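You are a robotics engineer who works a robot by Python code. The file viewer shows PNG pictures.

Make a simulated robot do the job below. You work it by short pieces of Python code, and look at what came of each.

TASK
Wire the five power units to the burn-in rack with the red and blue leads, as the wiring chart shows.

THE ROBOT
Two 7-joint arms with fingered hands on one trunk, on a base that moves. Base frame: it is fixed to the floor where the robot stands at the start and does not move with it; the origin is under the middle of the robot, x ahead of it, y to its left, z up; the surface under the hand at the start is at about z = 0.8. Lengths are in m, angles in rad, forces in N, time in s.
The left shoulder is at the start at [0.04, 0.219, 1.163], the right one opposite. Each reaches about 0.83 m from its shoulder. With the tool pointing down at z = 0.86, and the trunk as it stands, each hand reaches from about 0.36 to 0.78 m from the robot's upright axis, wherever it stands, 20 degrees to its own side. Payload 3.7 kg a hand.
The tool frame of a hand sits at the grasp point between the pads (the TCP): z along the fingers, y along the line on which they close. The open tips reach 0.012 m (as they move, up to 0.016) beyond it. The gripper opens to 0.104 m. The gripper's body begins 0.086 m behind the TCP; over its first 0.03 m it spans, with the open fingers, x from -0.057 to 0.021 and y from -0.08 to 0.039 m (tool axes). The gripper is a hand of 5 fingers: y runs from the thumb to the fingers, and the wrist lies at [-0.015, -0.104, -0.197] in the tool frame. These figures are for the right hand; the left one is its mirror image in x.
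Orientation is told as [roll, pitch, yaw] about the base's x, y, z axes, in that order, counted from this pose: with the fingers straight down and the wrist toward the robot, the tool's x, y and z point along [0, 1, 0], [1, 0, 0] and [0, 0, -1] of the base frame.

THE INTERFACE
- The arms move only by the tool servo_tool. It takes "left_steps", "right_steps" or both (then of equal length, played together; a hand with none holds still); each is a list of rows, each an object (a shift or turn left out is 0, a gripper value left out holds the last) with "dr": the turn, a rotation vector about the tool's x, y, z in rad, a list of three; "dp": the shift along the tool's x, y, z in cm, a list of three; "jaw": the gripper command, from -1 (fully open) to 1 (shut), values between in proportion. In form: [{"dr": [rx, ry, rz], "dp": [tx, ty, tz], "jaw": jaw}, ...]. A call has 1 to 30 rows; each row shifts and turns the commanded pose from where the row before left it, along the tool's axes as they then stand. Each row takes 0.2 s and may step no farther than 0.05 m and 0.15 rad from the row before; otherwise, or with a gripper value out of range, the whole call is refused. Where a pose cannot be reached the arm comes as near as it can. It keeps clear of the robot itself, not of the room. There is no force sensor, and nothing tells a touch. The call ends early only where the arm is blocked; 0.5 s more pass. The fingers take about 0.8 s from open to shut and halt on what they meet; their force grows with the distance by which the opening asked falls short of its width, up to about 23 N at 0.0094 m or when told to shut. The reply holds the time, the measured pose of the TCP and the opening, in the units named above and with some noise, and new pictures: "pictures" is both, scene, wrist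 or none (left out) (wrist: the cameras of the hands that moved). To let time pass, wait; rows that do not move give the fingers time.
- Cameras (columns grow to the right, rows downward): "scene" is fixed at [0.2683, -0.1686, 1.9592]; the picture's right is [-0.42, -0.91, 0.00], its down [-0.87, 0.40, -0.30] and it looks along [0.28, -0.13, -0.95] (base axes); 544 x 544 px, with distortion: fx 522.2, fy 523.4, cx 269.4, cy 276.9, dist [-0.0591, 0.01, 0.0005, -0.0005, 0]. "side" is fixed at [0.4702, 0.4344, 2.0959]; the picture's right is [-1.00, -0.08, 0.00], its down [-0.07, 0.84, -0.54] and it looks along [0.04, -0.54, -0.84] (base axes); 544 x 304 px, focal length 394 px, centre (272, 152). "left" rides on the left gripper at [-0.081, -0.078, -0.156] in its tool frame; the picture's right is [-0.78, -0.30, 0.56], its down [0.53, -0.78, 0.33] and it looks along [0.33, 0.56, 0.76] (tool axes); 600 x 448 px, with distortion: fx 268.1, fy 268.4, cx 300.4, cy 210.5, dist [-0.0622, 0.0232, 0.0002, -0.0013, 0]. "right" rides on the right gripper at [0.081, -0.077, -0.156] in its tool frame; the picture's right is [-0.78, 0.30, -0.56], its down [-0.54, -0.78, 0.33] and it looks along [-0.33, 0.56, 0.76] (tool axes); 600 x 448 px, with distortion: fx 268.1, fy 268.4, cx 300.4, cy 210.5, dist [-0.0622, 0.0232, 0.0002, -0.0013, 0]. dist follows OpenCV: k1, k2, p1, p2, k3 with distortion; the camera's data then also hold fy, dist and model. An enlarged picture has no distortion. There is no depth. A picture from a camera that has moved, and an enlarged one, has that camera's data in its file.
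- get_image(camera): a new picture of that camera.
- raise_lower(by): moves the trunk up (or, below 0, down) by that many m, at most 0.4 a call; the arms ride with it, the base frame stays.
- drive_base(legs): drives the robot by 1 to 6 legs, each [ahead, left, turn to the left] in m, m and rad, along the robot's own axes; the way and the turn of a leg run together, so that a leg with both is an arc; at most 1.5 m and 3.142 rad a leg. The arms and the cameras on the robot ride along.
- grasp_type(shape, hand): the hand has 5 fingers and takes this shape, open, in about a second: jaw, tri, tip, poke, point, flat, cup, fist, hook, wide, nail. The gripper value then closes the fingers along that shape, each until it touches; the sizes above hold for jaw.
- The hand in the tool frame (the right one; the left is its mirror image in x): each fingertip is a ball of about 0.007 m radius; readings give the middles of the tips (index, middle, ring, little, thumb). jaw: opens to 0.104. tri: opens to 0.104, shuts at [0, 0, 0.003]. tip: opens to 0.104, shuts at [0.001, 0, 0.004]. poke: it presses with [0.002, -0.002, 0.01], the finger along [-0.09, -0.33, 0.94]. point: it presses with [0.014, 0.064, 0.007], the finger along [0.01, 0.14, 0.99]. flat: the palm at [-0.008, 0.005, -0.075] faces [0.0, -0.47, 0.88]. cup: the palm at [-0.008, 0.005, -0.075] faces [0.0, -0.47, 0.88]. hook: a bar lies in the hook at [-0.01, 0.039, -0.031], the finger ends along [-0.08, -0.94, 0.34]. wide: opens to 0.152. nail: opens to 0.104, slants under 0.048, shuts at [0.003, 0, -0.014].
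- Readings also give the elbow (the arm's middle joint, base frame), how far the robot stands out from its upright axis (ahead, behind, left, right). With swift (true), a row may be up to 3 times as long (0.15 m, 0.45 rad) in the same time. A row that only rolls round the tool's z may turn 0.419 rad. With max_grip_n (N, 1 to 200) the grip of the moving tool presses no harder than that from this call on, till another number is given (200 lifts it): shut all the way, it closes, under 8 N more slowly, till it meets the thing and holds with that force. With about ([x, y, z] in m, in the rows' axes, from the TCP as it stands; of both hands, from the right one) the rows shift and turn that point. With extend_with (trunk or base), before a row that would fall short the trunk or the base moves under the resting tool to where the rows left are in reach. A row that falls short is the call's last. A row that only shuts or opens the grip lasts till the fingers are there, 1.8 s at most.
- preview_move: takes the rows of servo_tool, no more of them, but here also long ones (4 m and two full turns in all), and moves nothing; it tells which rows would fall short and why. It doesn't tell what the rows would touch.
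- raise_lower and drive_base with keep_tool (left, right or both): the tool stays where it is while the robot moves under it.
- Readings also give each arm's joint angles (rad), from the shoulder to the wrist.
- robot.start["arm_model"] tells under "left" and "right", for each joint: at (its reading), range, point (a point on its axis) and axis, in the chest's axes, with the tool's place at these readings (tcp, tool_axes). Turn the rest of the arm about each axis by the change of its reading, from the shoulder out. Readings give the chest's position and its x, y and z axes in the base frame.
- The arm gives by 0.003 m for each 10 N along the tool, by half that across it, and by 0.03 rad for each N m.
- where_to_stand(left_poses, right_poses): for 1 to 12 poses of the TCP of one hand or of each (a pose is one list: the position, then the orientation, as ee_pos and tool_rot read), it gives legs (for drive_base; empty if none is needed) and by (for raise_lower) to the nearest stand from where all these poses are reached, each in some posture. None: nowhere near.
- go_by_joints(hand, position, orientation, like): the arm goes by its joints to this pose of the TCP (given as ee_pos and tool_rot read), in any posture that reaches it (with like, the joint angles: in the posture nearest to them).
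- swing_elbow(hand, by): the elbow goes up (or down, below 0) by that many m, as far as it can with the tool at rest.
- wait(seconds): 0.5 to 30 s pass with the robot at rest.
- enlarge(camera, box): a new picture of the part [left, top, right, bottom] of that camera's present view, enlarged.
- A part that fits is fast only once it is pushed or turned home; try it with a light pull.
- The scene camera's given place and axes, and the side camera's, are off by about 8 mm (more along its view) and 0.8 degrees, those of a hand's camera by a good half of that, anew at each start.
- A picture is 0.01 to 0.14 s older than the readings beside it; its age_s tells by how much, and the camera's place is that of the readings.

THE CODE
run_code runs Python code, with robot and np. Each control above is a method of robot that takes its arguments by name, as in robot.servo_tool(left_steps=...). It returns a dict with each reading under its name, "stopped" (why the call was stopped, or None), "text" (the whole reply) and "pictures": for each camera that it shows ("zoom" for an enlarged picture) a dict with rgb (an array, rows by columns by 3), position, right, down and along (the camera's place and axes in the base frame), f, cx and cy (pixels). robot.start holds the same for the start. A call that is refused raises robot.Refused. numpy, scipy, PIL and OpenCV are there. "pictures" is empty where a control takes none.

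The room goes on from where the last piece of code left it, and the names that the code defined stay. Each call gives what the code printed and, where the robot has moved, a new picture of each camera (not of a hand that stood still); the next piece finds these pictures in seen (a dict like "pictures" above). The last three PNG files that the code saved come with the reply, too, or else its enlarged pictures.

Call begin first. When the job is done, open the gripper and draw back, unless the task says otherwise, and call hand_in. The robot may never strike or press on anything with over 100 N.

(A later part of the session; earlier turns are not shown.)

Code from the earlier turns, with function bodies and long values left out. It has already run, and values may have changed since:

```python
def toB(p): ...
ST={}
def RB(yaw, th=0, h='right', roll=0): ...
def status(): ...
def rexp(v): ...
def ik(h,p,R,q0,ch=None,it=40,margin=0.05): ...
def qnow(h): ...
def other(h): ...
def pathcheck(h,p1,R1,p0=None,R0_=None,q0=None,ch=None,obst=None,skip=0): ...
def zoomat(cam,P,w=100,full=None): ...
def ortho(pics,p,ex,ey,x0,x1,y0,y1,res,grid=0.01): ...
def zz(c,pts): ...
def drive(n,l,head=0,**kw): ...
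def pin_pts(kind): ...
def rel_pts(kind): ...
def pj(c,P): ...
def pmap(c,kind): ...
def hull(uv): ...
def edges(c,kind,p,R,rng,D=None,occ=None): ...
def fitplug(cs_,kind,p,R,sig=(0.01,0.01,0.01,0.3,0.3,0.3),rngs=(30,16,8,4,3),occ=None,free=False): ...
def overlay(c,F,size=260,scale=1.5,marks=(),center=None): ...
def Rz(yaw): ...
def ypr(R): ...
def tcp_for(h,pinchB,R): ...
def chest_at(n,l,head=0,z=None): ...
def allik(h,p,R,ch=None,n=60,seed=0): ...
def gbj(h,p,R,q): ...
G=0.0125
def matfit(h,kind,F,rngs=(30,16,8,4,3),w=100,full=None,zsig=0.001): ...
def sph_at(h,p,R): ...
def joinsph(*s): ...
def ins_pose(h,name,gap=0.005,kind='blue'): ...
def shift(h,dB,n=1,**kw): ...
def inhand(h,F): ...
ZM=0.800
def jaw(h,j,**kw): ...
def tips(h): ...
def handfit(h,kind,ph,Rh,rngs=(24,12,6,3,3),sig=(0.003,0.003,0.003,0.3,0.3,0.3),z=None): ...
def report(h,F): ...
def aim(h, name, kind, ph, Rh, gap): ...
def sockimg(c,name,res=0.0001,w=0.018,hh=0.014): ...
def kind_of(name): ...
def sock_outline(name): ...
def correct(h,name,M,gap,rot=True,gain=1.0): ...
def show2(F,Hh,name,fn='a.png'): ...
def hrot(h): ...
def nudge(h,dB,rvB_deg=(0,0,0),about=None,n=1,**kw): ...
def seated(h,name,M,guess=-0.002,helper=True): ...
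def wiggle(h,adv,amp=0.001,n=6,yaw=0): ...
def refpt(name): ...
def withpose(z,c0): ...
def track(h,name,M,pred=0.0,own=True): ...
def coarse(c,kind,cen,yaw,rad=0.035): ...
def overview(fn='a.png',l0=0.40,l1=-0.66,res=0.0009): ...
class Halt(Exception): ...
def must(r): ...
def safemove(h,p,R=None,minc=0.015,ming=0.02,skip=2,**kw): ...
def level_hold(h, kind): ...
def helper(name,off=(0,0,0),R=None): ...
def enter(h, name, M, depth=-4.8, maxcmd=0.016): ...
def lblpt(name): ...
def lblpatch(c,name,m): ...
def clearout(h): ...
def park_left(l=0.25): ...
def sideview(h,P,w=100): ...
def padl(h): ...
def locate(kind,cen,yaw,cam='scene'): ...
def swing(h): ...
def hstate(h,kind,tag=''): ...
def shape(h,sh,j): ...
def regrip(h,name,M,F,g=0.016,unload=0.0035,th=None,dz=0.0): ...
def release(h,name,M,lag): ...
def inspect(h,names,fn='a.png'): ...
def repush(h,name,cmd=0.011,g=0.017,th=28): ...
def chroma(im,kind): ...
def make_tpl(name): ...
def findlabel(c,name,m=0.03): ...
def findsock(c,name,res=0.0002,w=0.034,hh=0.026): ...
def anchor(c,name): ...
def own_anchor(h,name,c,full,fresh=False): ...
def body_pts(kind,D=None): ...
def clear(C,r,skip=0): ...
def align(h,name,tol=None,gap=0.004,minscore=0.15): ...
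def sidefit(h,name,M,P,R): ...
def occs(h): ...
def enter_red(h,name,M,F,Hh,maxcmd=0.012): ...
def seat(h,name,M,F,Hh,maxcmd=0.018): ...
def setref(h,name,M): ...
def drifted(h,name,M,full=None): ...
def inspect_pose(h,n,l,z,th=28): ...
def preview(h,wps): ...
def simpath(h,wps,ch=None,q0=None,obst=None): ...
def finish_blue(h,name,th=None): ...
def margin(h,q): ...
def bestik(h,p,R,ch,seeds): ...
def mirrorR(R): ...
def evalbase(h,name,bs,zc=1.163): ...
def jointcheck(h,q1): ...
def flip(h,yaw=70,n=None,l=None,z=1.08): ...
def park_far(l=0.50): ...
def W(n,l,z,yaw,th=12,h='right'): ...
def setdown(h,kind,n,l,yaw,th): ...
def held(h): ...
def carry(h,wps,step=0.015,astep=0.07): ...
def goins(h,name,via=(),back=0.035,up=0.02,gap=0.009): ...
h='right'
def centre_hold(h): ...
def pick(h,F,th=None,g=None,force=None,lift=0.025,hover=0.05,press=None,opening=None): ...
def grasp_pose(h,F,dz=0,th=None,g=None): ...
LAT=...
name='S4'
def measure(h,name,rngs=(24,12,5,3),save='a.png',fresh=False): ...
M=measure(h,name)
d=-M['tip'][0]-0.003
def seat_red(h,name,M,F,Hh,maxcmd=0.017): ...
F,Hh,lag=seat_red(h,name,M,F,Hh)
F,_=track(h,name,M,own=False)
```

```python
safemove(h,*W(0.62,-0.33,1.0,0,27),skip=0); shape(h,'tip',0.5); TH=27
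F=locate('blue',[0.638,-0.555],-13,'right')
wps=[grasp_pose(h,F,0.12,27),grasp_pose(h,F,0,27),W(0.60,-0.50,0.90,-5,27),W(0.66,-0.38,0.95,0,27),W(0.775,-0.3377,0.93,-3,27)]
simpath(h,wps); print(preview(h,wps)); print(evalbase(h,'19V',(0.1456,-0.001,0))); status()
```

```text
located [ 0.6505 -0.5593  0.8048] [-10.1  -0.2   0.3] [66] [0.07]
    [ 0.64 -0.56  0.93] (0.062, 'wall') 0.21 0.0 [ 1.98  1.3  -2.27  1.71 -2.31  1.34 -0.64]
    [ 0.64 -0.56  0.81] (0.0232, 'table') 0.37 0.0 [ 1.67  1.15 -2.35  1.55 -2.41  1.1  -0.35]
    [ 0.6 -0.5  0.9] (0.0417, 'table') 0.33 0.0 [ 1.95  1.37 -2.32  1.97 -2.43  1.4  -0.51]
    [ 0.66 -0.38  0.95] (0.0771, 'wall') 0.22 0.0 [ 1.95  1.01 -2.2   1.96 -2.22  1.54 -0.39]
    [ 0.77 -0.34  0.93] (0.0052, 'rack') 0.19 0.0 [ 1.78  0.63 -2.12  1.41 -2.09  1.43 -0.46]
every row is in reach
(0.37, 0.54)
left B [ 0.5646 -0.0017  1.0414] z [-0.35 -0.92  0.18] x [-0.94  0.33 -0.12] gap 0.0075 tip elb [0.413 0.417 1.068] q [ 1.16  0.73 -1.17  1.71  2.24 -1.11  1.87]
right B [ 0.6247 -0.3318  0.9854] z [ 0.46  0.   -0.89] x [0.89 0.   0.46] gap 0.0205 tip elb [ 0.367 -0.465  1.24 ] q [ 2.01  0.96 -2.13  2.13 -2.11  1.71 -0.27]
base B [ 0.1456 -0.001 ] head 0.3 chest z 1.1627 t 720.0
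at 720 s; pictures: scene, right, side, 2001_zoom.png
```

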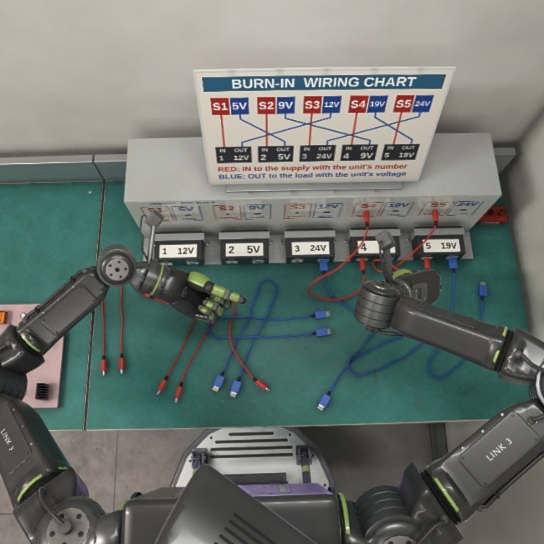

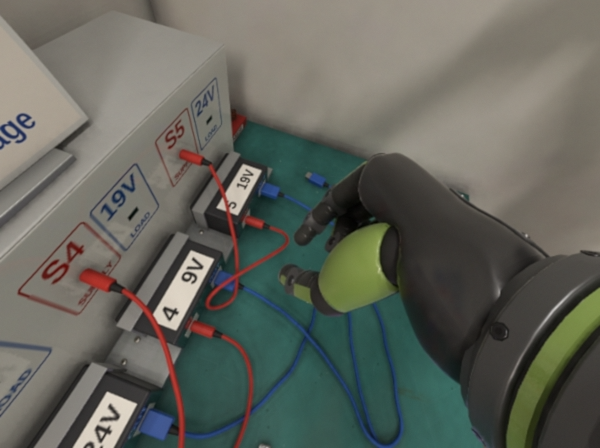

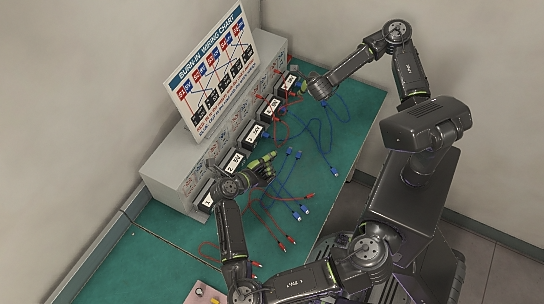

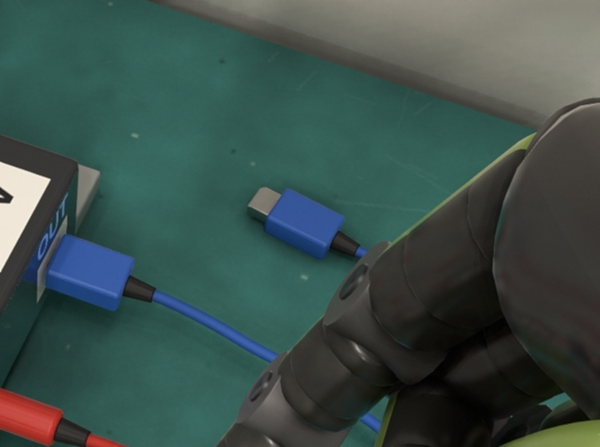

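```python
def elb(h): return toB(ST[h+'_elbow']).round(3)
safemove(h,*W(0.63,-0.47,0.95,-5,27),skip=0); print(elb(h))
safemove(h,*grasp_pose(h,F,0.07,27),skip=0); print(elb(h))
H=pick(h,F,th=27); print(elb(h),tips(h))
```

```text
[ 0.298 -0.515  1.198]
[ 0.295 -0.518  1.172]
mat fit [ 0.6502 -0.5596  0.8042] [-10.5   0.5  -0.8] [133] [0.2]
mat fit [ 0.651  -0.5599  0.805 ] [-10.4   0.5  -0.4] [126] [0.14]
pad-shoulder in plug axes [-12.1  -0.2   3.3] pad z 0.8086
plug [ 0.649  -0.5564  0.8292] ypr [-8.4  0.3 -1.9] n [101] [0.15] idx in plug [-10.5 -15.2   2.5] thumb [-10.6  12.9   5.6] gap 0.0106
[ 0.314 -0.509  1.157] gap 0.0106 idx [0.0006 0.0127 0.0049] th [ 0.0006 -0.0154  0.0024]
at 728 s; pictures: scene, right, side, a.png
```

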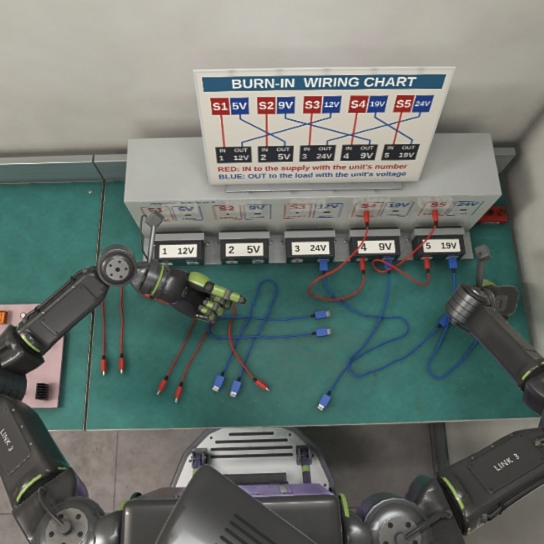

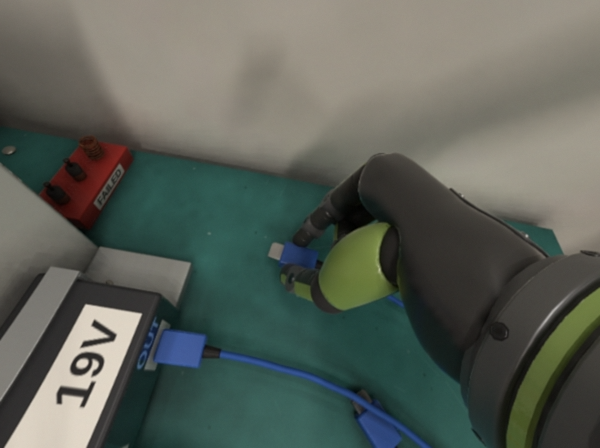

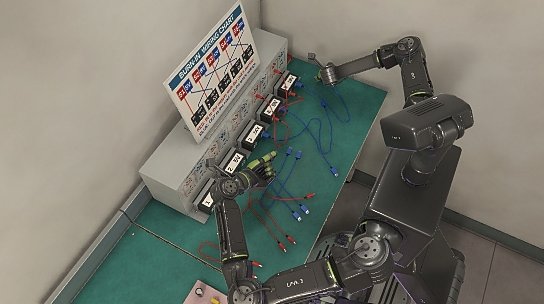

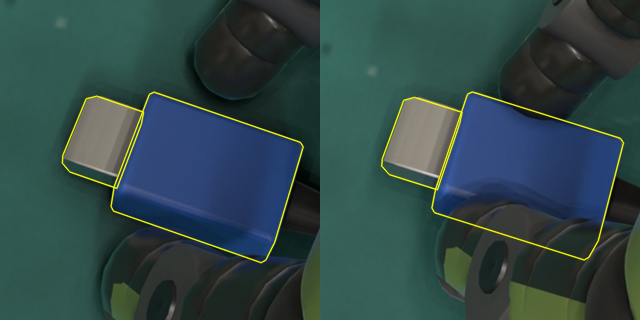

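```python
name='19V'
goins(h,name,via=[W(0.635,-0.53,0.90,-6,27),W(0.65,-0.44,0.935,0,27),W(0.68,-0.36,0.94,0,27)],up=0.005,gap=0.013); print(elb(h))
helper(name,off=[-0.025,0,0])
M=align(h,name,gap=0.010)
```

```text
anchor score 0.58 [-0.8  1.3 -0.8]
plug [ 0.7653 -0.3401  0.9282] ypr [-1.7 -3.3 -0.2] n [88] [0.16] idx in plug [-11.3 -13.6   4.1] thumb [-11.7  15.2   6.5] gap 0.0106
[ 0.434 -0.413  1.184]
19V  tip [-11.66  -3.75  -0.58] ypr [-2.  -3.2 -0.2] n [100, 54] [0.4, 0.31] shifts [ 0.3 -0.   0.1] [-1.2  0.1 -0.7] [0.55, 0.41] ph [ 8.4 -0.1 14.9]
19V  tip [-11.1   -0.22   0.12] ypr [ 0.4 -0.8  0.4] n [85, 51] [0.23, 0.36] shifts [-0.5  1.1 -0.5] [-1.3  0.  -0.6] [0.4, 0.39] ph [ 8.4  0.4 13.5]
at 739 s; pictures: scene, right, left, side, a.png
```

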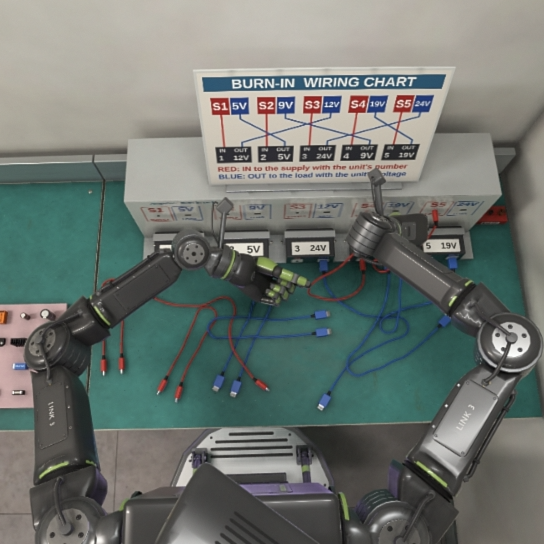

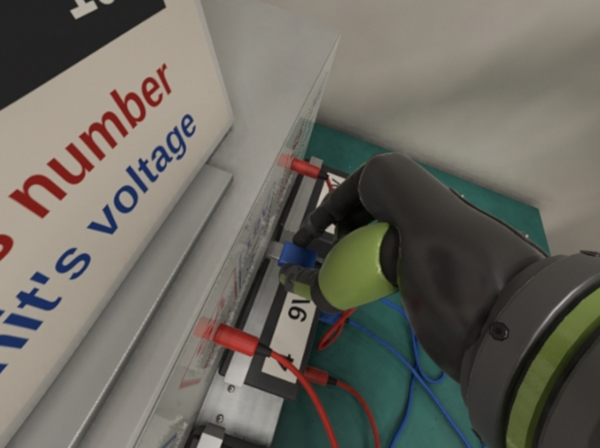

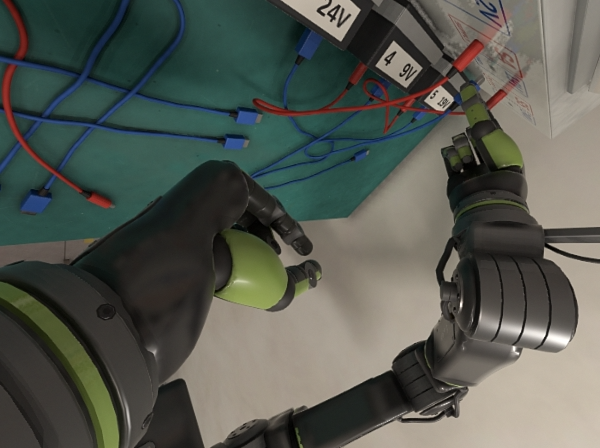

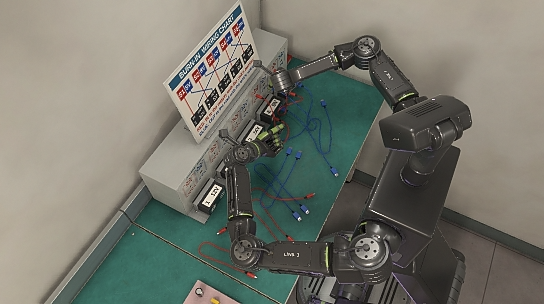

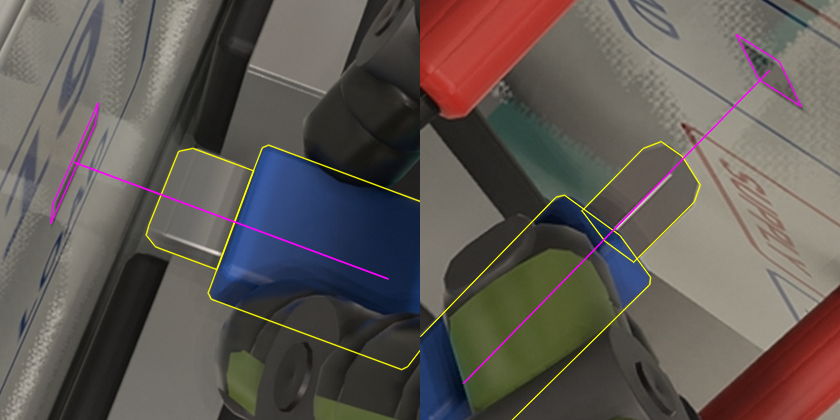

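```python
M=align(h,name,gap=0.005); F,Hh=enter(h,name,M)
```

```text
19V  tip [-11.05   0.14   0.37] ypr [ 0.3 -1.3  1.1] n [78, 54] [0.25, 0.27] shifts [-0.4 -1.   0.4] [-1.3  0.  -0.6] [0.42, 0.4] ph [ 8.1 -2.1 14.2]
19V  tip [-5.96  0.55  0.04] ypr [ 0.6 -1.4  1.4] n [75, 51] [0.29, 0.51] shifts [-0.4  0.2 -0.1] [-1.3  0.1 -0.8] [0.36, 0.36] ph [ 8.7 -1.7 13. ]
  sh [-9.3  0.5  0.7] pitch -3.3 [61] drift [0. 0. 0.] | own yaw 0.8 pad-sh [-11.    0.2   4.4] [70] | tcp [ 764.7 -339.2  935.1] gap 0.0106
  sh [-8.   0.5  0.5] pitch -3.8 [57] drift [0. 0. 0.] | own yaw 2.3 pad-sh [-10.7  -1.    4.7] [81] | tcp [ 766.5 -339.7  936.2] gap 0.0114
  sh [-6.7  0.5  0.4] pitch -2.5 [57] drift [0. 0. 0.] | own yaw 3.6 pad-sh [-9.4 -1.1  4.7] [77] | tcp [ 768.8 -339.   936.9] gap 0.0127
  sh [-5.5  0.5  0.3] pitch -2.6 [57] drift [0. 0. 0.] | own yaw 3.3 pad-sh [-9.1  0.5  4.4] [73] | tcp [ 770.4 -337.8  935.9] gap 0.0123
  sh [-3.9  0.5 -0.2] pitch -1.5 [38] drift [0. 0. 0.] | own yaw 2.3 pad-sh [-7.9  0.9  5. ] [69] | tcp [ 772.1 -338.6  936.7] gap 0.0123
at 743 s; pictures: scene, right, side, a.png
```

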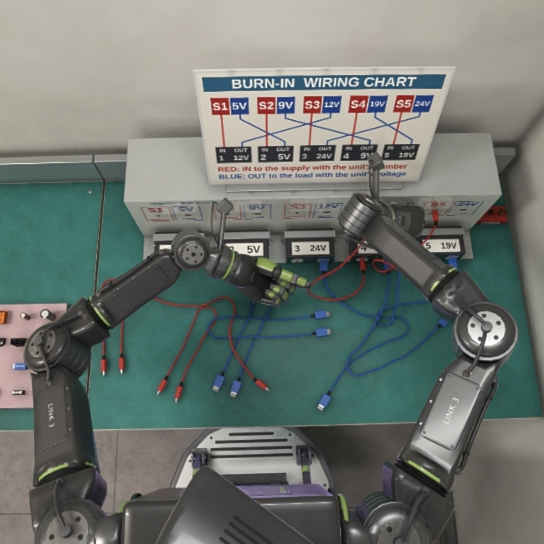

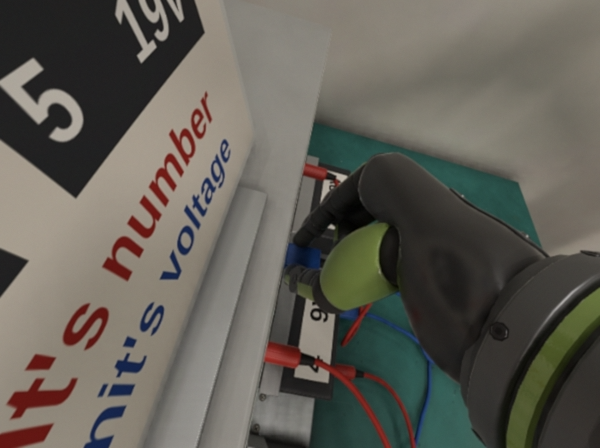

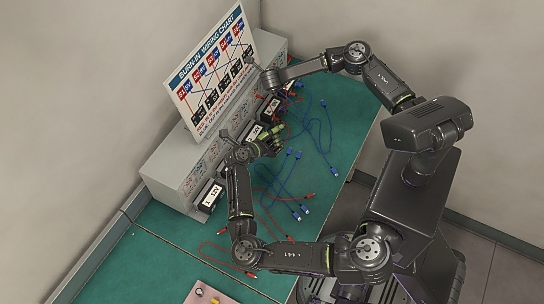

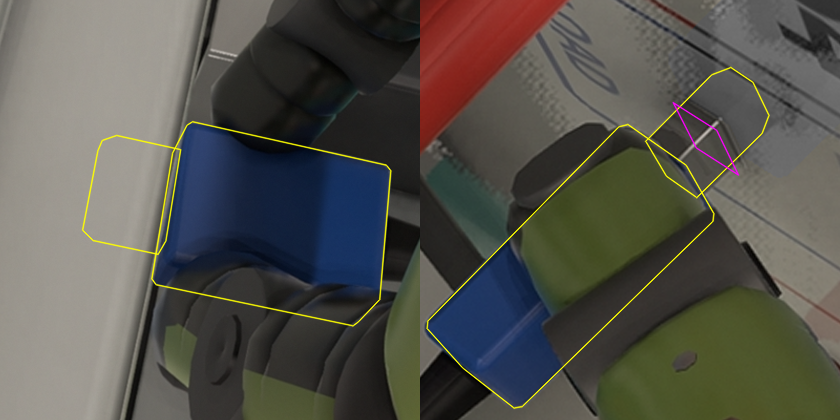

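```python
F,Hh=regrip(h,name,M,F,g=0.017,th=28,dz=0.001); print(tips(h)); F,Hh,lag=seat(h,name,M,F,Hh); print(tips(h))
```

```text
sh [-4.5  0.5  0.4] pitch -3.1 [63] drift [0. 0. 0.] | own yaw -1.6 pad-sh [-15.8   0.5  -0.3] [195] | tcp [ 763.8 -337.6  931.4] gap 0.0312
  sh [-4.7  0.5  0.4] pitch -2.9 [65] drift [0. 0. 0.] | own yaw -1.2 pad-sh [-15.4   0.5  -0.8] [102] | tcp [ 764.1 -337.4  931.3] gap 0.0139
gap 0.0139 idx [0.0009 0.0119 0.0029] th [ 0.     -0.0143  0.0018]
  sh [-4.4  0.6  0.4] pitch -1.8 [60] drift [0. 0. 0.] | own yaw 2.7 pad-sh [-13.3  -0.6  -0.4] [106] | tcp [ 765.8 -338.5  932. ] gap 0.0131
  sh [-4.2  0.6  0.4] pitch -2.0 [58] drift [0. 0. 0.] | own yaw 3.0 pad-sh [-13.3  -2.1  -0.2] [114] | tcp [ 767.6 -338.8  932.8] gap 0.013
  sh [-4.   0.7  0.1] pitch -2.3 [57] drift [0. 0. 0.] | own yaw 4.8 pad-sh [-10.8  -0.3  -0.5] [96] | tcp [ 768.6 -338.1  930.6] gap 0.0126
  sh [-0.4  0.8  0.5] pitch -3.7 [65] drift [0. 0. 0.] | own yaw 1.8 pad-sh [-13.5  -0.4  -1.1] [101] | tcp [ 770.7 -337.7  931.2] gap 0.0125
  sh [0.4 0.8 0.2] pitch -2.3 [64] drift [0. 0. 0.] | own yaw 1.0 pad-sh [-11.4   0.2  -0.7] [100] | tcp [ 772.1 -337.5  932. ] gap 0.0125
  sh [0.6 0.9 0.2] pitch -2.4 [63] drift [0. 0. 0.] | own yaw 0.9 pad-sh [-12.2  -0.    0. ] [88] | tcp [ 772.4 -337.5  932.1] gap 0.0123
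cmd 0.014 lag 9.3
gap 0.0123 idx [0.0009 0.0126 0.0041] th [-0.0018 -0.0128  0.0018]
at 752 s; pictures: scene, right, side, b.png
```

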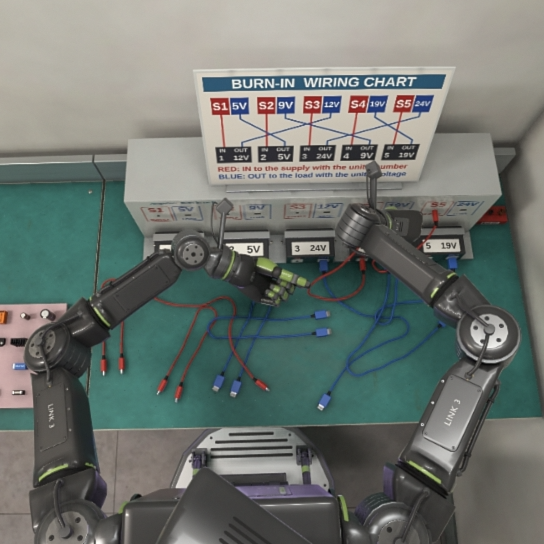

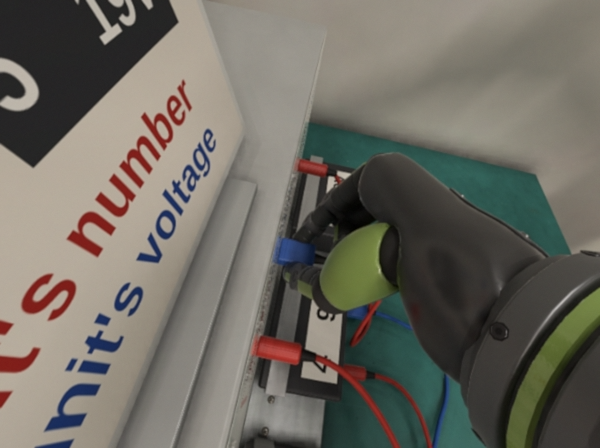

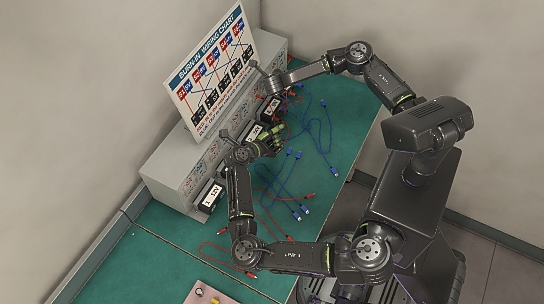

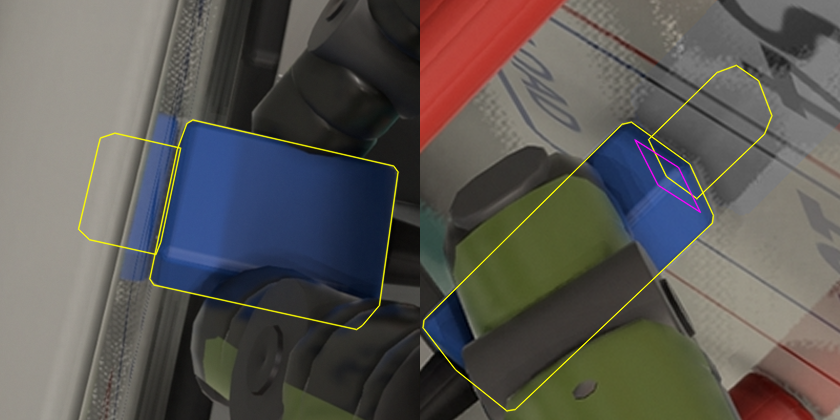

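```python
release(h,name,M,lag); F,_=track(h,name,M,own=False); clearout(h)
must(nudge('left',[-0.04,0.08,0.04],n=3)); park_left(0.30)
inspect_pose(h,0.765,-0.30,1.15); inspect(h,['19V','S4'],'b.png')
safemove(h,*W(0.58,-0.50,1.04,10,20),skip=0); overview()
```

```text
sh [-0.   0.9  0.8] pitch -1.5 [58] drift [0. 0. 0.]  | tcp [ 767.8 -336.1  935.1] gap 0.0318
Traceback (most recent call last):
  File "code130", line 3, in <module>
    inspect_pose(h,0.765,-0.30,1.15); inspect(h,['19V','S4'],'b.png')
    ~~~~~~~~~~~~^^^^^^^^^^^^^^^^^^^^
  File "code74", line 15, in inspect_pose
    R=RB(0,th,h); safemove(h,frB([n,l,z])-R@CAMT[h][0],R,skip=0)
                  ~~~~~~~~^^^^^^^^^^^^^^^^^^^^^^^^^^^^^^^^^^^^^^
  File "code41", line 28, in safemove
    if c[0]<minc or g<ming: raise Halt('path: clear %s armgap %.3f ik %.4f'%(c,g,e))
                            ^^^^^^^^^^^^^^^^^^^^^^^^^^^^^^^^^^^^^^^^^^^^^^^^^^^^^^^^
Halt: path: clear (0.0111, 'rack') armgap 0.500 ik 0.0000
at 761 s; pictures: scene, right, left, side, 2130_zoom.png
```

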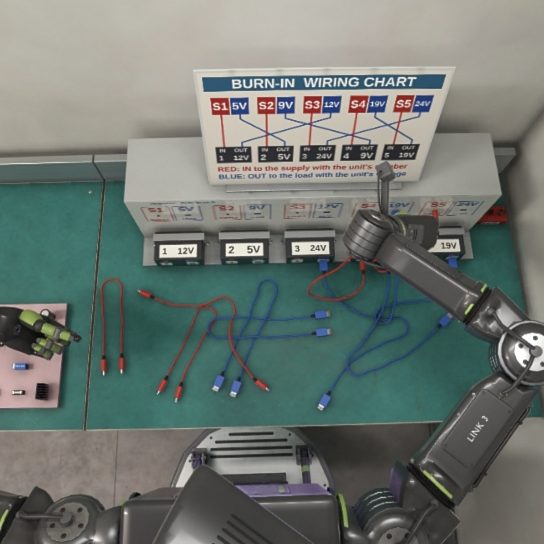

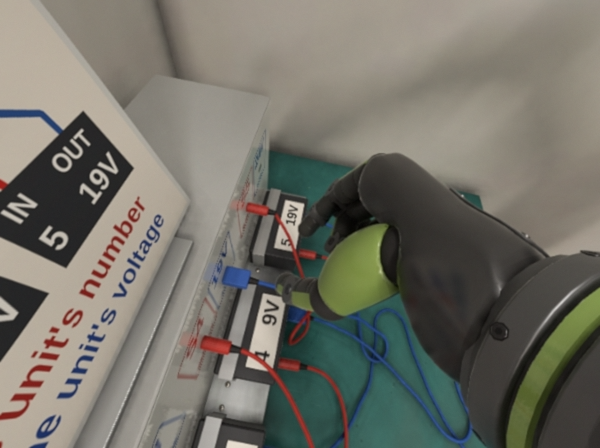

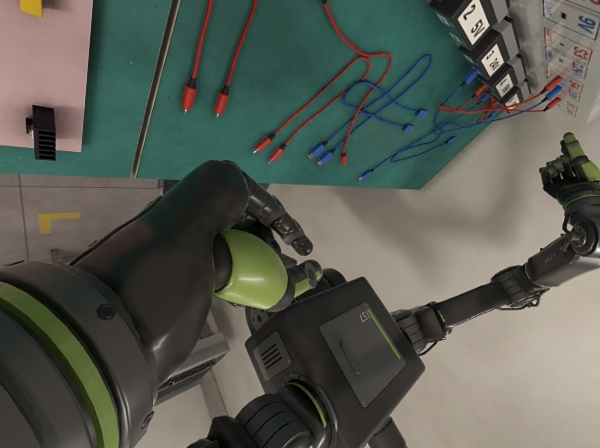

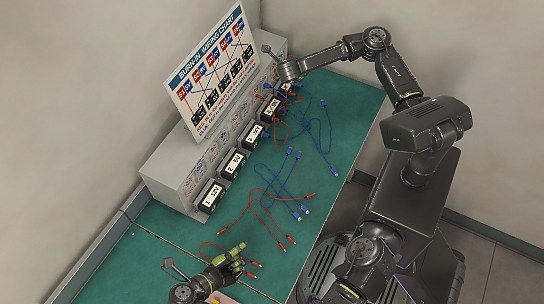

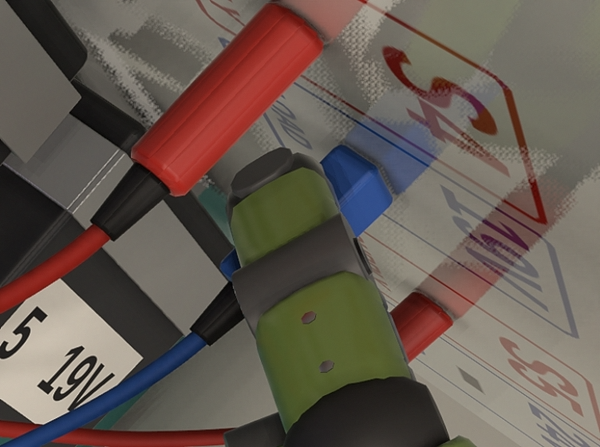

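```python
inspect_pose(h,0.755,-0.30,1.17); inspect(h,['19V','S4'],'b.png')
safemove(h,*W(0.58,-0.50,1.04,10,20),skip=0); overview(); print(elb(h))
```

```text
camera at [ 0.758  -0.2964  1.1719]
[ 0.217 -0.532  1.172]
at 764 s; pictures: scene, right, side, b.png, a.png
```

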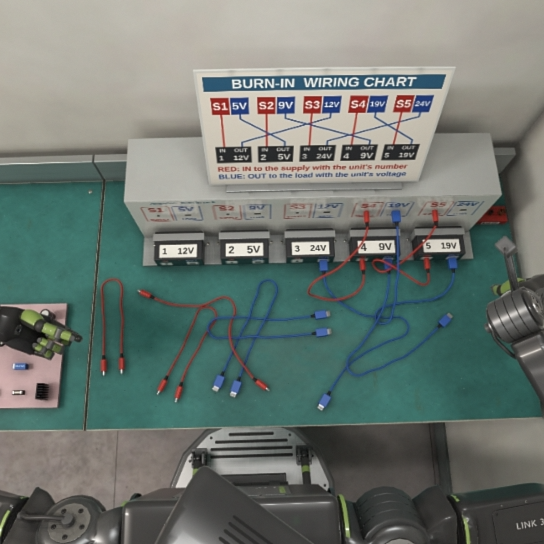

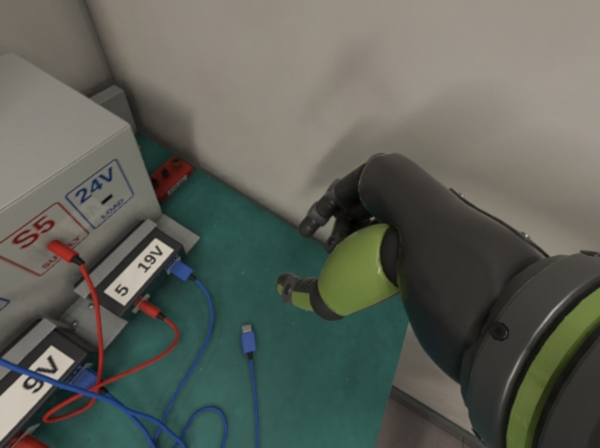

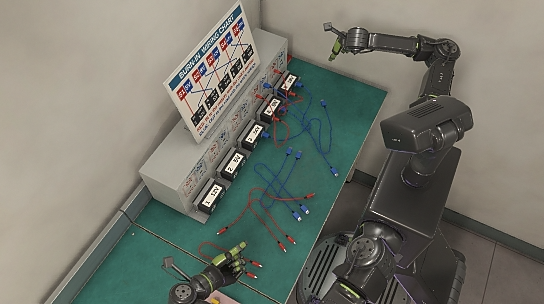

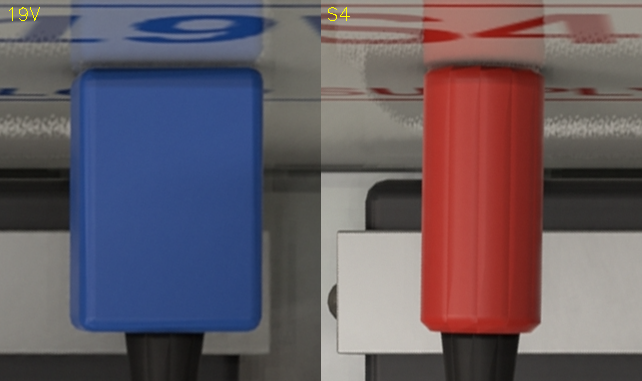

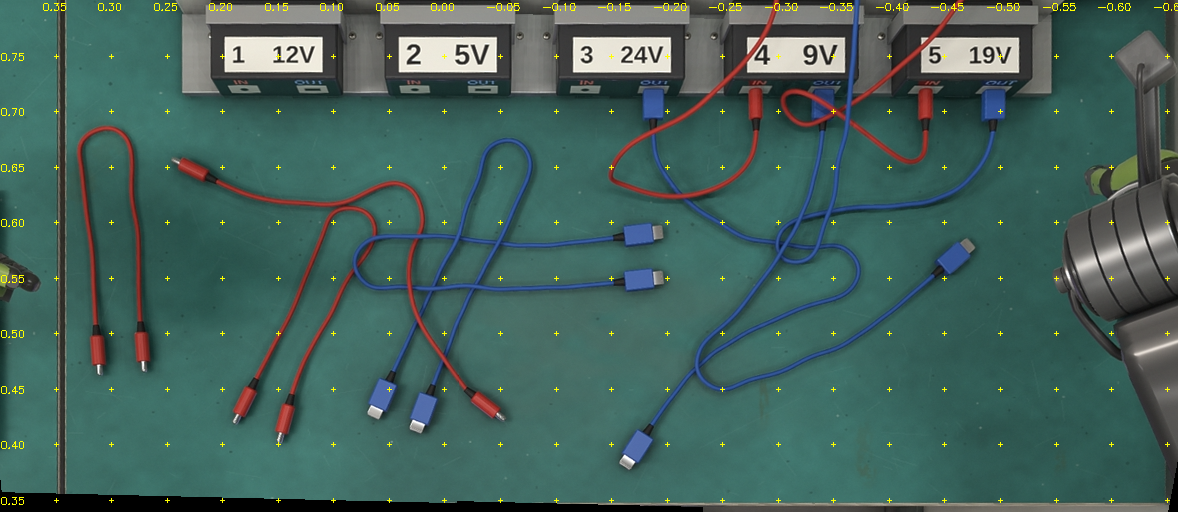

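```python
REV=0
def grasp_pose(h,F,dz=0,th=None,g=None):
    yaw=ypr(F['R'])[0]+REV; R=RB(yaw,TH if th is None else th,h); pin=toB(F['p']-(G if g is None else g)*F['R'][:,0]+LAT*F['R'][:,1]); pin[2]=ZM+0.0078+dz
    return tcp_for(h,pin,R),R
def simat(h,bs,wps,q0=None,zc=1.163):
    ch=chest_at(*bs,zc); p,R=wps[0]; q=qnow(h) if q0 is None else np.array(q0)
    q,e,_=ik(h,p,R,q,ch,it=120); far=(np.array([[9,9,9.]]),np.array([0.01]))
    for p1,R1 in wps:
        c,g,e,q=pathcheck(h,p1,R1,p,R,q,ch,far,skip=2); p,R=p1,R1; pts=ik(h,p,R,q,ch)[2]
        print('   ',toB(p1).round(2),c,'err',round(e,4),'margin',round(margin(h,q),2),q.round(2),'elb',toB(pts[3]).round(2))
wps=[W(0.42,-0.2,0.92,-37,12),W(0.403,-0.174,0.808,-37,12),W(0.40,-0.2,0.86,0,12),W(0.41,-0.33,0.87,60,12),W(0.48,-0.46,0.81,120,12)]
for bs in[(0,-0.03,0),(-0.03,0,0),(0.02,0.03,0)]:
    print(bs); simat(h,bs,wps,[1.7,0.6,-2.1,1.6,-1.9,1.5,0])
print('repick'); simat(h,(0.15,-0.03,0),[W(0.48,-0.46,0.9,-60,27),W(0.48,-0.46,0.81,-60,27),W(0.6,-0.5,0.92,-10,27),W(0.772,-0.488,0.93,-3,27)],[1.7,0.6,-2.1,1.6,-1.9,1.5,0])
simat(h,(0.0,-0.03,0),[W(0.48,-0.46,0.9,-60,27),W(0.48,-0.46,0.81,-60,27),W(0.6,-0.5,0.92,-10,27)],[1.7,0.6,-2.1,1.6,-1.9,1.5,0])
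```

```text
(0, -0.03, 0)
    [ 0.42 -0.2   0.92] (0.1401, 'table') err 0.0 margin 0.09 [ 1.73  0.37 -1.94  1.7  -1.4   1.92  0.43] elb [ 0.34 -0.34  1.2 ]
    [ 0.4  -0.17  0.81] (0.0281, 'table') err 0.0 margin 0.25 [ 1.51  0.25 -2.03  1.6  -1.53  1.76  0.51] elb [ 0.35 -0.31  1.14]
    [ 0.4  -0.2   0.86] (0.0368, 'table') err 0.0 margin 0.24 [ 1.71  0.39 -2.12  2.03 -1.81  1.73  0.16] elb [ 0.34 -0.35  1.2 ]
    [ 0.41 -0.33  0.87] (0.051, 'wall') err 0.0 margin 0.05 [ 2.03  1.25 -2.52  2.32 -2.59  1.06 -1.11] elb [ 0.15 -0.54  1.2 ]
    [ 0.48 -0.46  0.81] (0.0301, 'table') err 0.2758 margin 0.05 [ 2.22  1.38 -2.52  1.76 -1.73  0.33 -2.95] elb [ 0.15 -0.54  1.18]
(-0.03, 0, 0)
    [ 0.42 -0.2   0.92] (0.1401, 'table') err 0.0 margin 0.1 [ 1.74  0.41 -1.98  1.62 -1.45  1.9   0.29] elb [ 0.31 -0.33  1.21]
    [ 0.4  -0.17  0.81] (0.0281, 'table') err 0.0 margin 0.26 [ 1.53  0.3  -2.05  1.52 -1.56  1.75  0.38] elb [ 0.32 -0.29  1.14]
    [ 0.4  -0.2   0.86] (0.0368, 'table') err 0.0 margin 0.27 [ 1.73  0.47 -2.15  1.97 -1.86  1.68  0.02] elb [ 0.3  -0.35  1.2 ]
    [ 0.41 -0.33  0.87] (0.0792, 'wall') err 0.0001 margin 0.05 [ 2.05  1.27 -2.52  2.18 -2.51  0.94 -1.24] elb [ 0.11 -0.52  1.2 ]
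    [ 0.48 -0.46  0.81] (0.0301, 'table') err 0.3251 margin 0.05 [ 1.97  1.38 -2.52  1.76 -1.68  0.32 -2.95] elb [ 0.14 -0.51  1.18]
(0.02, 0.03, 0)
    [ 0.42 -0.2   0.92] (0.1401, 'table') err 0.0 margin 0.11 [ 1.77  0.56 -1.99  1.87 -1.45  1.89  0.41] elb [ 0.34 -0.34  1.21]
    [ 0.4  -0.17  0.81] (0.0281, 'table') err 0.0 margin 0.28 [ 1.54  0.43 -2.08  1.78 -1.59  1.73  0.52] elb [ 0.36 -0.3   1.15]
    [ 0.4  -0.2   0.86] (0.0368, 'table') err 0.0 margin 0.16 [ 1.75  0.59 -2.2   2.19 -1.91  1.71  0.13] elb [ 0.33 -0.35  1.2 ]
    [ 0.41 -0.33  0.87] (0.0811, 'table') err 0.0002 margin 0.05 [ 2.1   1.58 -2.51  2.29 -2.54  0.99 -1.49] elb [ 0.08 -0.5   1.15]
    [ 0.48 -0.46  0.81] (0.0301, 'table') err 0.3287 margin 0.05 [ 1.86  1.35 -2.52  1.7  -1.79  0.25 -2.95] elb [ 0.14 -0.49  1.17]
repick
    [ 0.48 -0.46  0.9 ] (0.0733, 'wall') err 0.0 margin 0.09 [ 1.84  1.1  -2.23  2.07 -1.75  1.92  0.59] elb [ 0.35 -0.52  1.19]
    [ 0.48 -0.46  0.81] (0.0254, 'table') err 0.0 margin 0.28 [ 1.62  0.99 -2.28  1.93 -1.85  1.71  0.66] elb [ 0.38 -0.5   1.16]
    [ 0.6  -0.5   0.92] (0.0392, 'table') err 0.0 margin 0.18 [ 2.04  1.25 -2.38  2.03 -2.32  1.53 -0.35] elb [ 0.3  -0.54  1.2 ]
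    [ 0.77 -0.49  0.93] (0.0082, 'rack') err 0.0 margin 0.3 [ 1.85  0.81 -2.26  1.34 -2.09  1.21 -0.63] elb [ 0.42 -0.46  1.22]
    [ 0.48 -0.46  0.9 ] (0.1154, 'table') err 0.0 margin 0.17 [ 1.73  0.74 -2.15  1.41 -1.7   1.83  0.26] elb [ 0.28 -0.45  1.19]
    [ 0.48 -0.46  0.81] (0.0254, 'table') err 0.0 margin 0.33 [ 1.54  0.66 -2.17  1.27 -1.74  1.68  0.29] elb [ 0.3  -0.43  1.14]
    [ 0.6  -0.5   0.92] (0.0392, 'table') err 0.0 margin 0.31 [ 1.83  0.83 -2.26  1.37 -2.09  1.3  -0.52] elb [ 0.26 -0.47  1.21]
at 764 s; pictures: none, as the robot has not moved
```

```python
q0=[1.7,0.6,-2.1,1.6,-1.9,1.5,0]
for bs in[(-0.03,-0.03,0),(-0.05,-0.08,0)]:
    print(bs)
    simat(h,bs,[W(0.403,-0.174,0.808,-37,12),W(0.395,-0.2,0.84,10,12),W(0.405,-0.27,0.81,75,12)],q0)
    simat(h,bs,[W(0.405,-0.27,0.9,-105,27),W(0.405,-0.27,0.81,-105,27),W(0.44,-0.35,0.88,-60,27),W(0.56,-0.46,0.90,-10,27)],q0)
print('left',qnow('left').round(2))
for bs in[(0.0,-0.05,0),(0.0,-0.1,-10)]:
    simat('left',bs,[W(0.42,-0.1,0.95,60,20,'left')][:0]+[W(0.45,-0.05,0.98,-100,25,'left'),W(0.42,-0.15,0.92,-170,25,'left'),W(0.403,-0.174,0.808,-217,25,'left'),W(0.40,-0.2,0.85,-150,25,'left'),W(0.41,-0.26,0.81,-70,25,'left')])
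```

```text
(-0.03, -0.03, 0)
    [ 0.4  -0.17  0.81] (0.0281, 'table') err 0.0 margin 0.21 [ 1.48  0.23 -1.99  1.47 -1.57  1.79  0.4 ] elb [ 0.32 -0.3   1.13]
    [ 0.39 -0.2   0.84] (0.0321, 'table') err 0.0 margin 0.26 [ 1.68  0.41 -2.16  2.   -1.97  1.66 -0.02] elb [ 0.31 -0.36  1.19]
    [ 0.4  -0.27  0.81] (0.0301, 'table') err 0.0 margin 0.05 [ 1.81  0.97 -2.52  2.15 -2.8   0.85 -0.97] elb [ 0.2  -0.5   1.19]
    [ 0.41 -0.27  0.9 ] (0.1154, 'table') err 0.0 margin 0.05 [ 1.59  0.42 -1.95  1.16 -1.08  1.96  1.13] elb [ 0.31 -0.36  1.16]
    [ 0.41 -0.27  0.81] (0.0254, 'table') err 0.0 margin 0.17 [ 1.43  0.34 -2.    0.99 -1.16  1.84  1.04] elb [ 0.31 -0.34  1.11]
    [ 0.44 -0.35  0.88] (0.0354, 'table') err 0.0 margin 0.16 [ 1.68  0.53 -2.13  1.46 -1.55  1.85  0.51] elb [ 0.29 -0.39  1.19]
    [ 0.56 -0.46  0.9 ] (0.0979, 'table') err 0.0 margin 0.27 [ 1.82  0.77 -2.3   1.46 -2.09  1.33 -0.38] elb [ 0.24 -0.46  1.21]
(-0.05, -0.08, 0)
    [ 0.4  -0.17  0.81] (0.0281, 'table') err 0.0001 margin 0.18 [ 1.46  0.06 -1.97  1.25 -1.55  1.83  0.35] elb [ 0.31 -0.3   1.12]
    [ 0.39 -0.2   0.84] (0.0321, 'table') err 0.0 margin 0.33 [ 1.65  0.26 -2.11  1.84 -1.9   1.67 -0.04] elb [ 0.3  -0.36  1.18]
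    [ 0.4  -0.27  0.81] (0.0301, 'table') err 0.0002 margin 0.05 [ 1.82  0.73 -2.52  2.1  -2.74  0.89 -0.81] elb [ 0.23 -0.5   1.21]
    [ 0.41 -0.27  0.9 ] (0.1154, 'table') err 0.0 margin 0.05 [ 1.6   0.24 -2.01  0.96 -1.    1.96  1.1 ] elb [ 0.3  -0.35  1.16]
    [ 0.41 -0.27  0.81] (0.0254, 'table') err 0.0 margin 0.15 [ 1.42  0.15 -2.06  0.77 -1.07  1.86  0.99] elb [ 0.3  -0.33  1.11]
    [ 0.44 -0.35  0.88] (0.0354, 'table') err 0.0 margin 0.19 [ 1.7   0.34 -2.19  1.31 -1.43  1.82  0.51] elb [ 0.29 -0.39  1.19]
    [ 0.56 -0.46  0.9 ] (0.0979, 'table') err 0.0 margin 0.21 [ 1.83  0.6  -2.36  1.39 -1.97  1.32 -0.32] elb [ 0.26 -0.46  1.22]
left [ 0.95  1.35 -1.01  1.53  2.55 -1.67  1.32]
    [ 0.45 -0.05  0.98] (0.195, 'foam') err 0.0 margin 0.21 [ 1.28  0.64 -1.27  2.09  0.92 -1.22  1.41] elb [0.3  0.34 1.09]
    [ 0.42 -0.15  0.92] (0.1369, 'table') err 0.0 margin 0.59 [ 1.25  0.2  -1.3   1.33  1.8  -1.19 -0.27] elb [0.34 0.22 1.07]
    [ 0.4  -0.18  0.81] (0.0249, 'table') err 0.0146 margin 0.05 [ 1.23 -0.35 -1.57  0.38  2.03 -1.62 -1.37] elb [0.31 0.04 1.07]
    [ 0.4  -0.2   0.85] (0.0287, 'table') err 0.0053 margin 0.51 [ 1.39  0.19 -1.78  1.49  1.68 -0.59  0.27] elb [0.35 0.21 1.1 ]
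    [ 0.41 -0.26  0.81] (0.0269, 'table') err 0.0002 margin 0.2 [ 1.07 -0.2  -1.71  1.48  0.32 -1.53  2.28] elb [0.31 0.09 1.01]
    [ 0.45 -0.05  0.98] (0.1969, 'table') err 0.0 margin 0.11 [ 1.14  1.04 -1.11  2.29  0.98 -1.18  1.39] elb [0.29 0.34 1.1 ]
    [ 0.42 -0.15  0.92] (0.1369, 'table') err 0.0 margin 0.44 [ 1.16  0.59 -1.21  1.63  1.79 -1.18 -0.2 ] elb [0.36 0.22 1.06]
    [ 0.4  -0.18  0.81] (0.0249, 'table') err 0.0 margin 0.4 [ 1.13  0.12 -1.35  0.93  1.86 -1.6  -1.14] elb [0.37 0.08 1.03]
    [ 0.4  -0.2   0.85] (0.0287, 'table') err 0.0 margin 0.37 [ 1.05  0.57 -1.35  1.77  1.34 -0.85  0.35] elb [0.35 0.22 1.03]
    [ 0.41 -0.26  0.81] (0.0269, 'table') err 0.0 margin 0.31 [ 0.68  0.09 -1.3   1.8  -0.06 -1.7   1.96] elb [0.28 0.08 0.92]
at 764 s; pictures: none, as the robot has not moved
```

```python
safemove(h,*W(0.62,-0.30,1.04,-10,20),skip=0)
drive(-0.03,-0.03,0); status()
F=locate('blue',[0.40,-0.172],143)
REV=180
wps=[grasp_pose(h,F,0.08,12),grasp_pose(h,F,0,12),W(0.395,-0.2,0.84,10,12),W(0.405,-0.27,0.81,78,12)]
print(preview(h,wps))
```

```text
left B [0.3253 0.2718 1.038 ] z [-0.35 -0.92  0.18] x [-0.94  0.33 -0.12] gap 0.0075 tip elb [0.08  0.501 1.123] q [ 0.94  1.35 -1.01  1.53  2.55 -1.67  1.32]
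right B [ 0.4428 -0.327   1.0414] z [ 0.34 -0.06 -0.94] x [ 0.92 -0.16  0.34] gap 0.0317 tip elb [ 0.222 -0.452  1.279] q [ 2.1   0.77 -2.05  1.96 -1.75  1.89 -0.24]
base B [-0.0297 -0.0242] head 0.2 chest z 1.1645 t 768.3
located [ 0.3882 -0.1664  0.8048] [146.8   0.1  -0.4] [67] [0.1]
every row is in reach
at 768 s; pictures: scene, right, left, side, 2151_zoom.png
```

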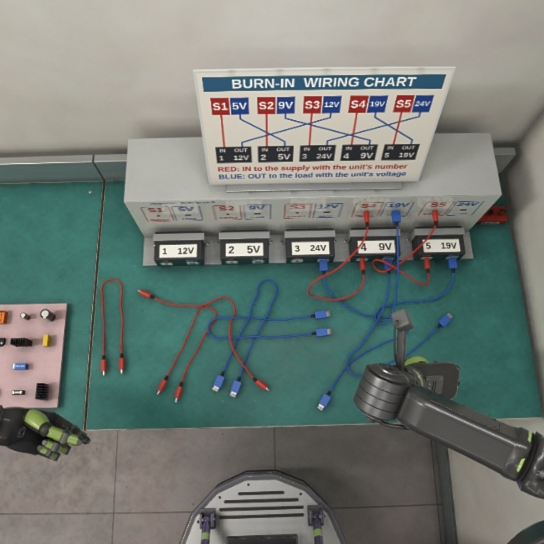

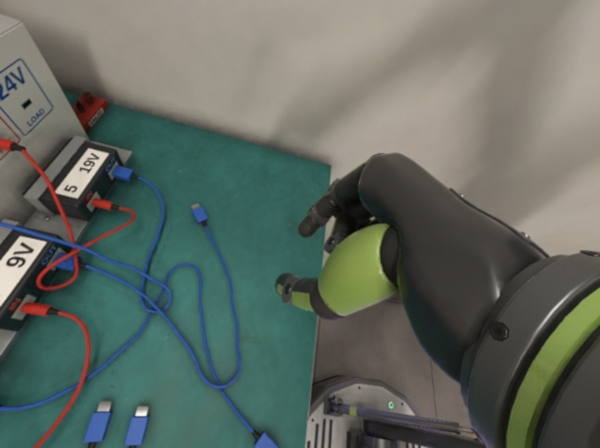

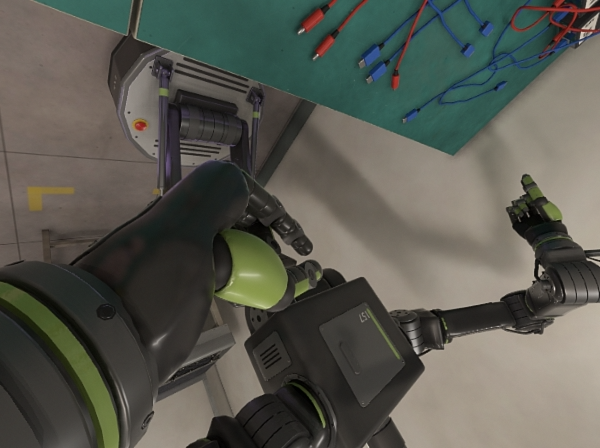

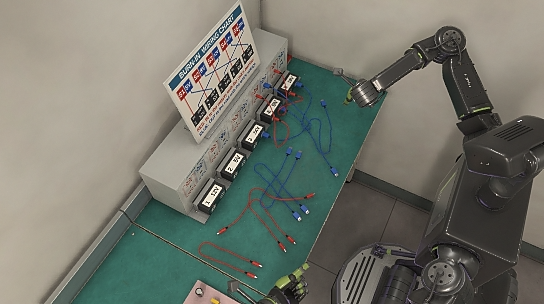

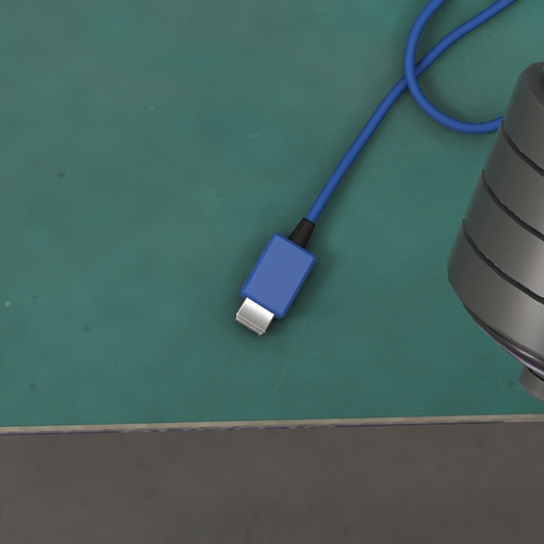

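```python
try: H=pick(h,F,th=12,lift=0.018)
finally: REV=0
carry(h,[W(0.395,-0.2,0.83,10,12)]); setdown(h,'blue',0.405,-0.27,78,12); print(elb(h))
F=locate('blue',[0.405,-0.27],-102,'right')
wps=[W(0.42,-0.27,0.90,0,15),grasp_pose(h,F,0.05,27),grasp_pose(h,F,0,27),W(0.44,-0.35,0.88,-60,27),W(0.56,-0.46,0.90,-10,27)]
print(preview(h,wps)); simpath(h,wps)
```

```text
mat fit [ 0.3881 -0.1687  0.8049] [146.7   0.5   0.4] [152] [0.19]
mat fit [ 0.3883 -0.1672  0.8043] [146.7   0.5   0.4] [147] [0.19]
pad-shoulder in plug axes [-11.3  -0.3   4. ] pad z 0.8089
plug [ 0.3896 -0.1677  0.8227] ypr [147.8   0.4   0.8] n [110] [0.18] idx in plug [-10.2  14.1   1.9] thumb [-10.6 -14.5   2.9] gap 0.0137
[ 0.143 -0.534  1.163]
located [ 0.3954 -0.2759  0.8049] [-124.8    0.2   -0.3] [43] [0.53]
every row is in reach
    [ 0.42 -0.27  0.9 ] (0.068, 'wall') 0.38 0.0 [ 1.56  0.73 -1.8   2.02 -2.07  1.93 -0.2 ]
    [ 0.4  -0.26  0.86] (0.0732, 'table') 0.35 0.0003 [ 1.5   0.46 -1.93  1.   -0.98  1.86  1.29]
    [ 0.4  -0.26  0.81] (0.0232, 'table') 0.47 0.0 [ 1.4   0.4  -1.95  0.89 -1.02  1.81  1.21]
    [ 0.44 -0.35  0.88] (0.0298, 'table') 0.43 0.0 [ 1.69  0.55 -2.13  1.46 -1.55  1.85  0.5 ]
    [ 0.56 -0.46  0.9 ] (0.0979, 'table') 0.44 0.0 [ 1.83  0.79 -2.3   1.45 -2.09  1.33 -0.4 ]
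at 788 s; pictures: scene, right, side, a.png
```

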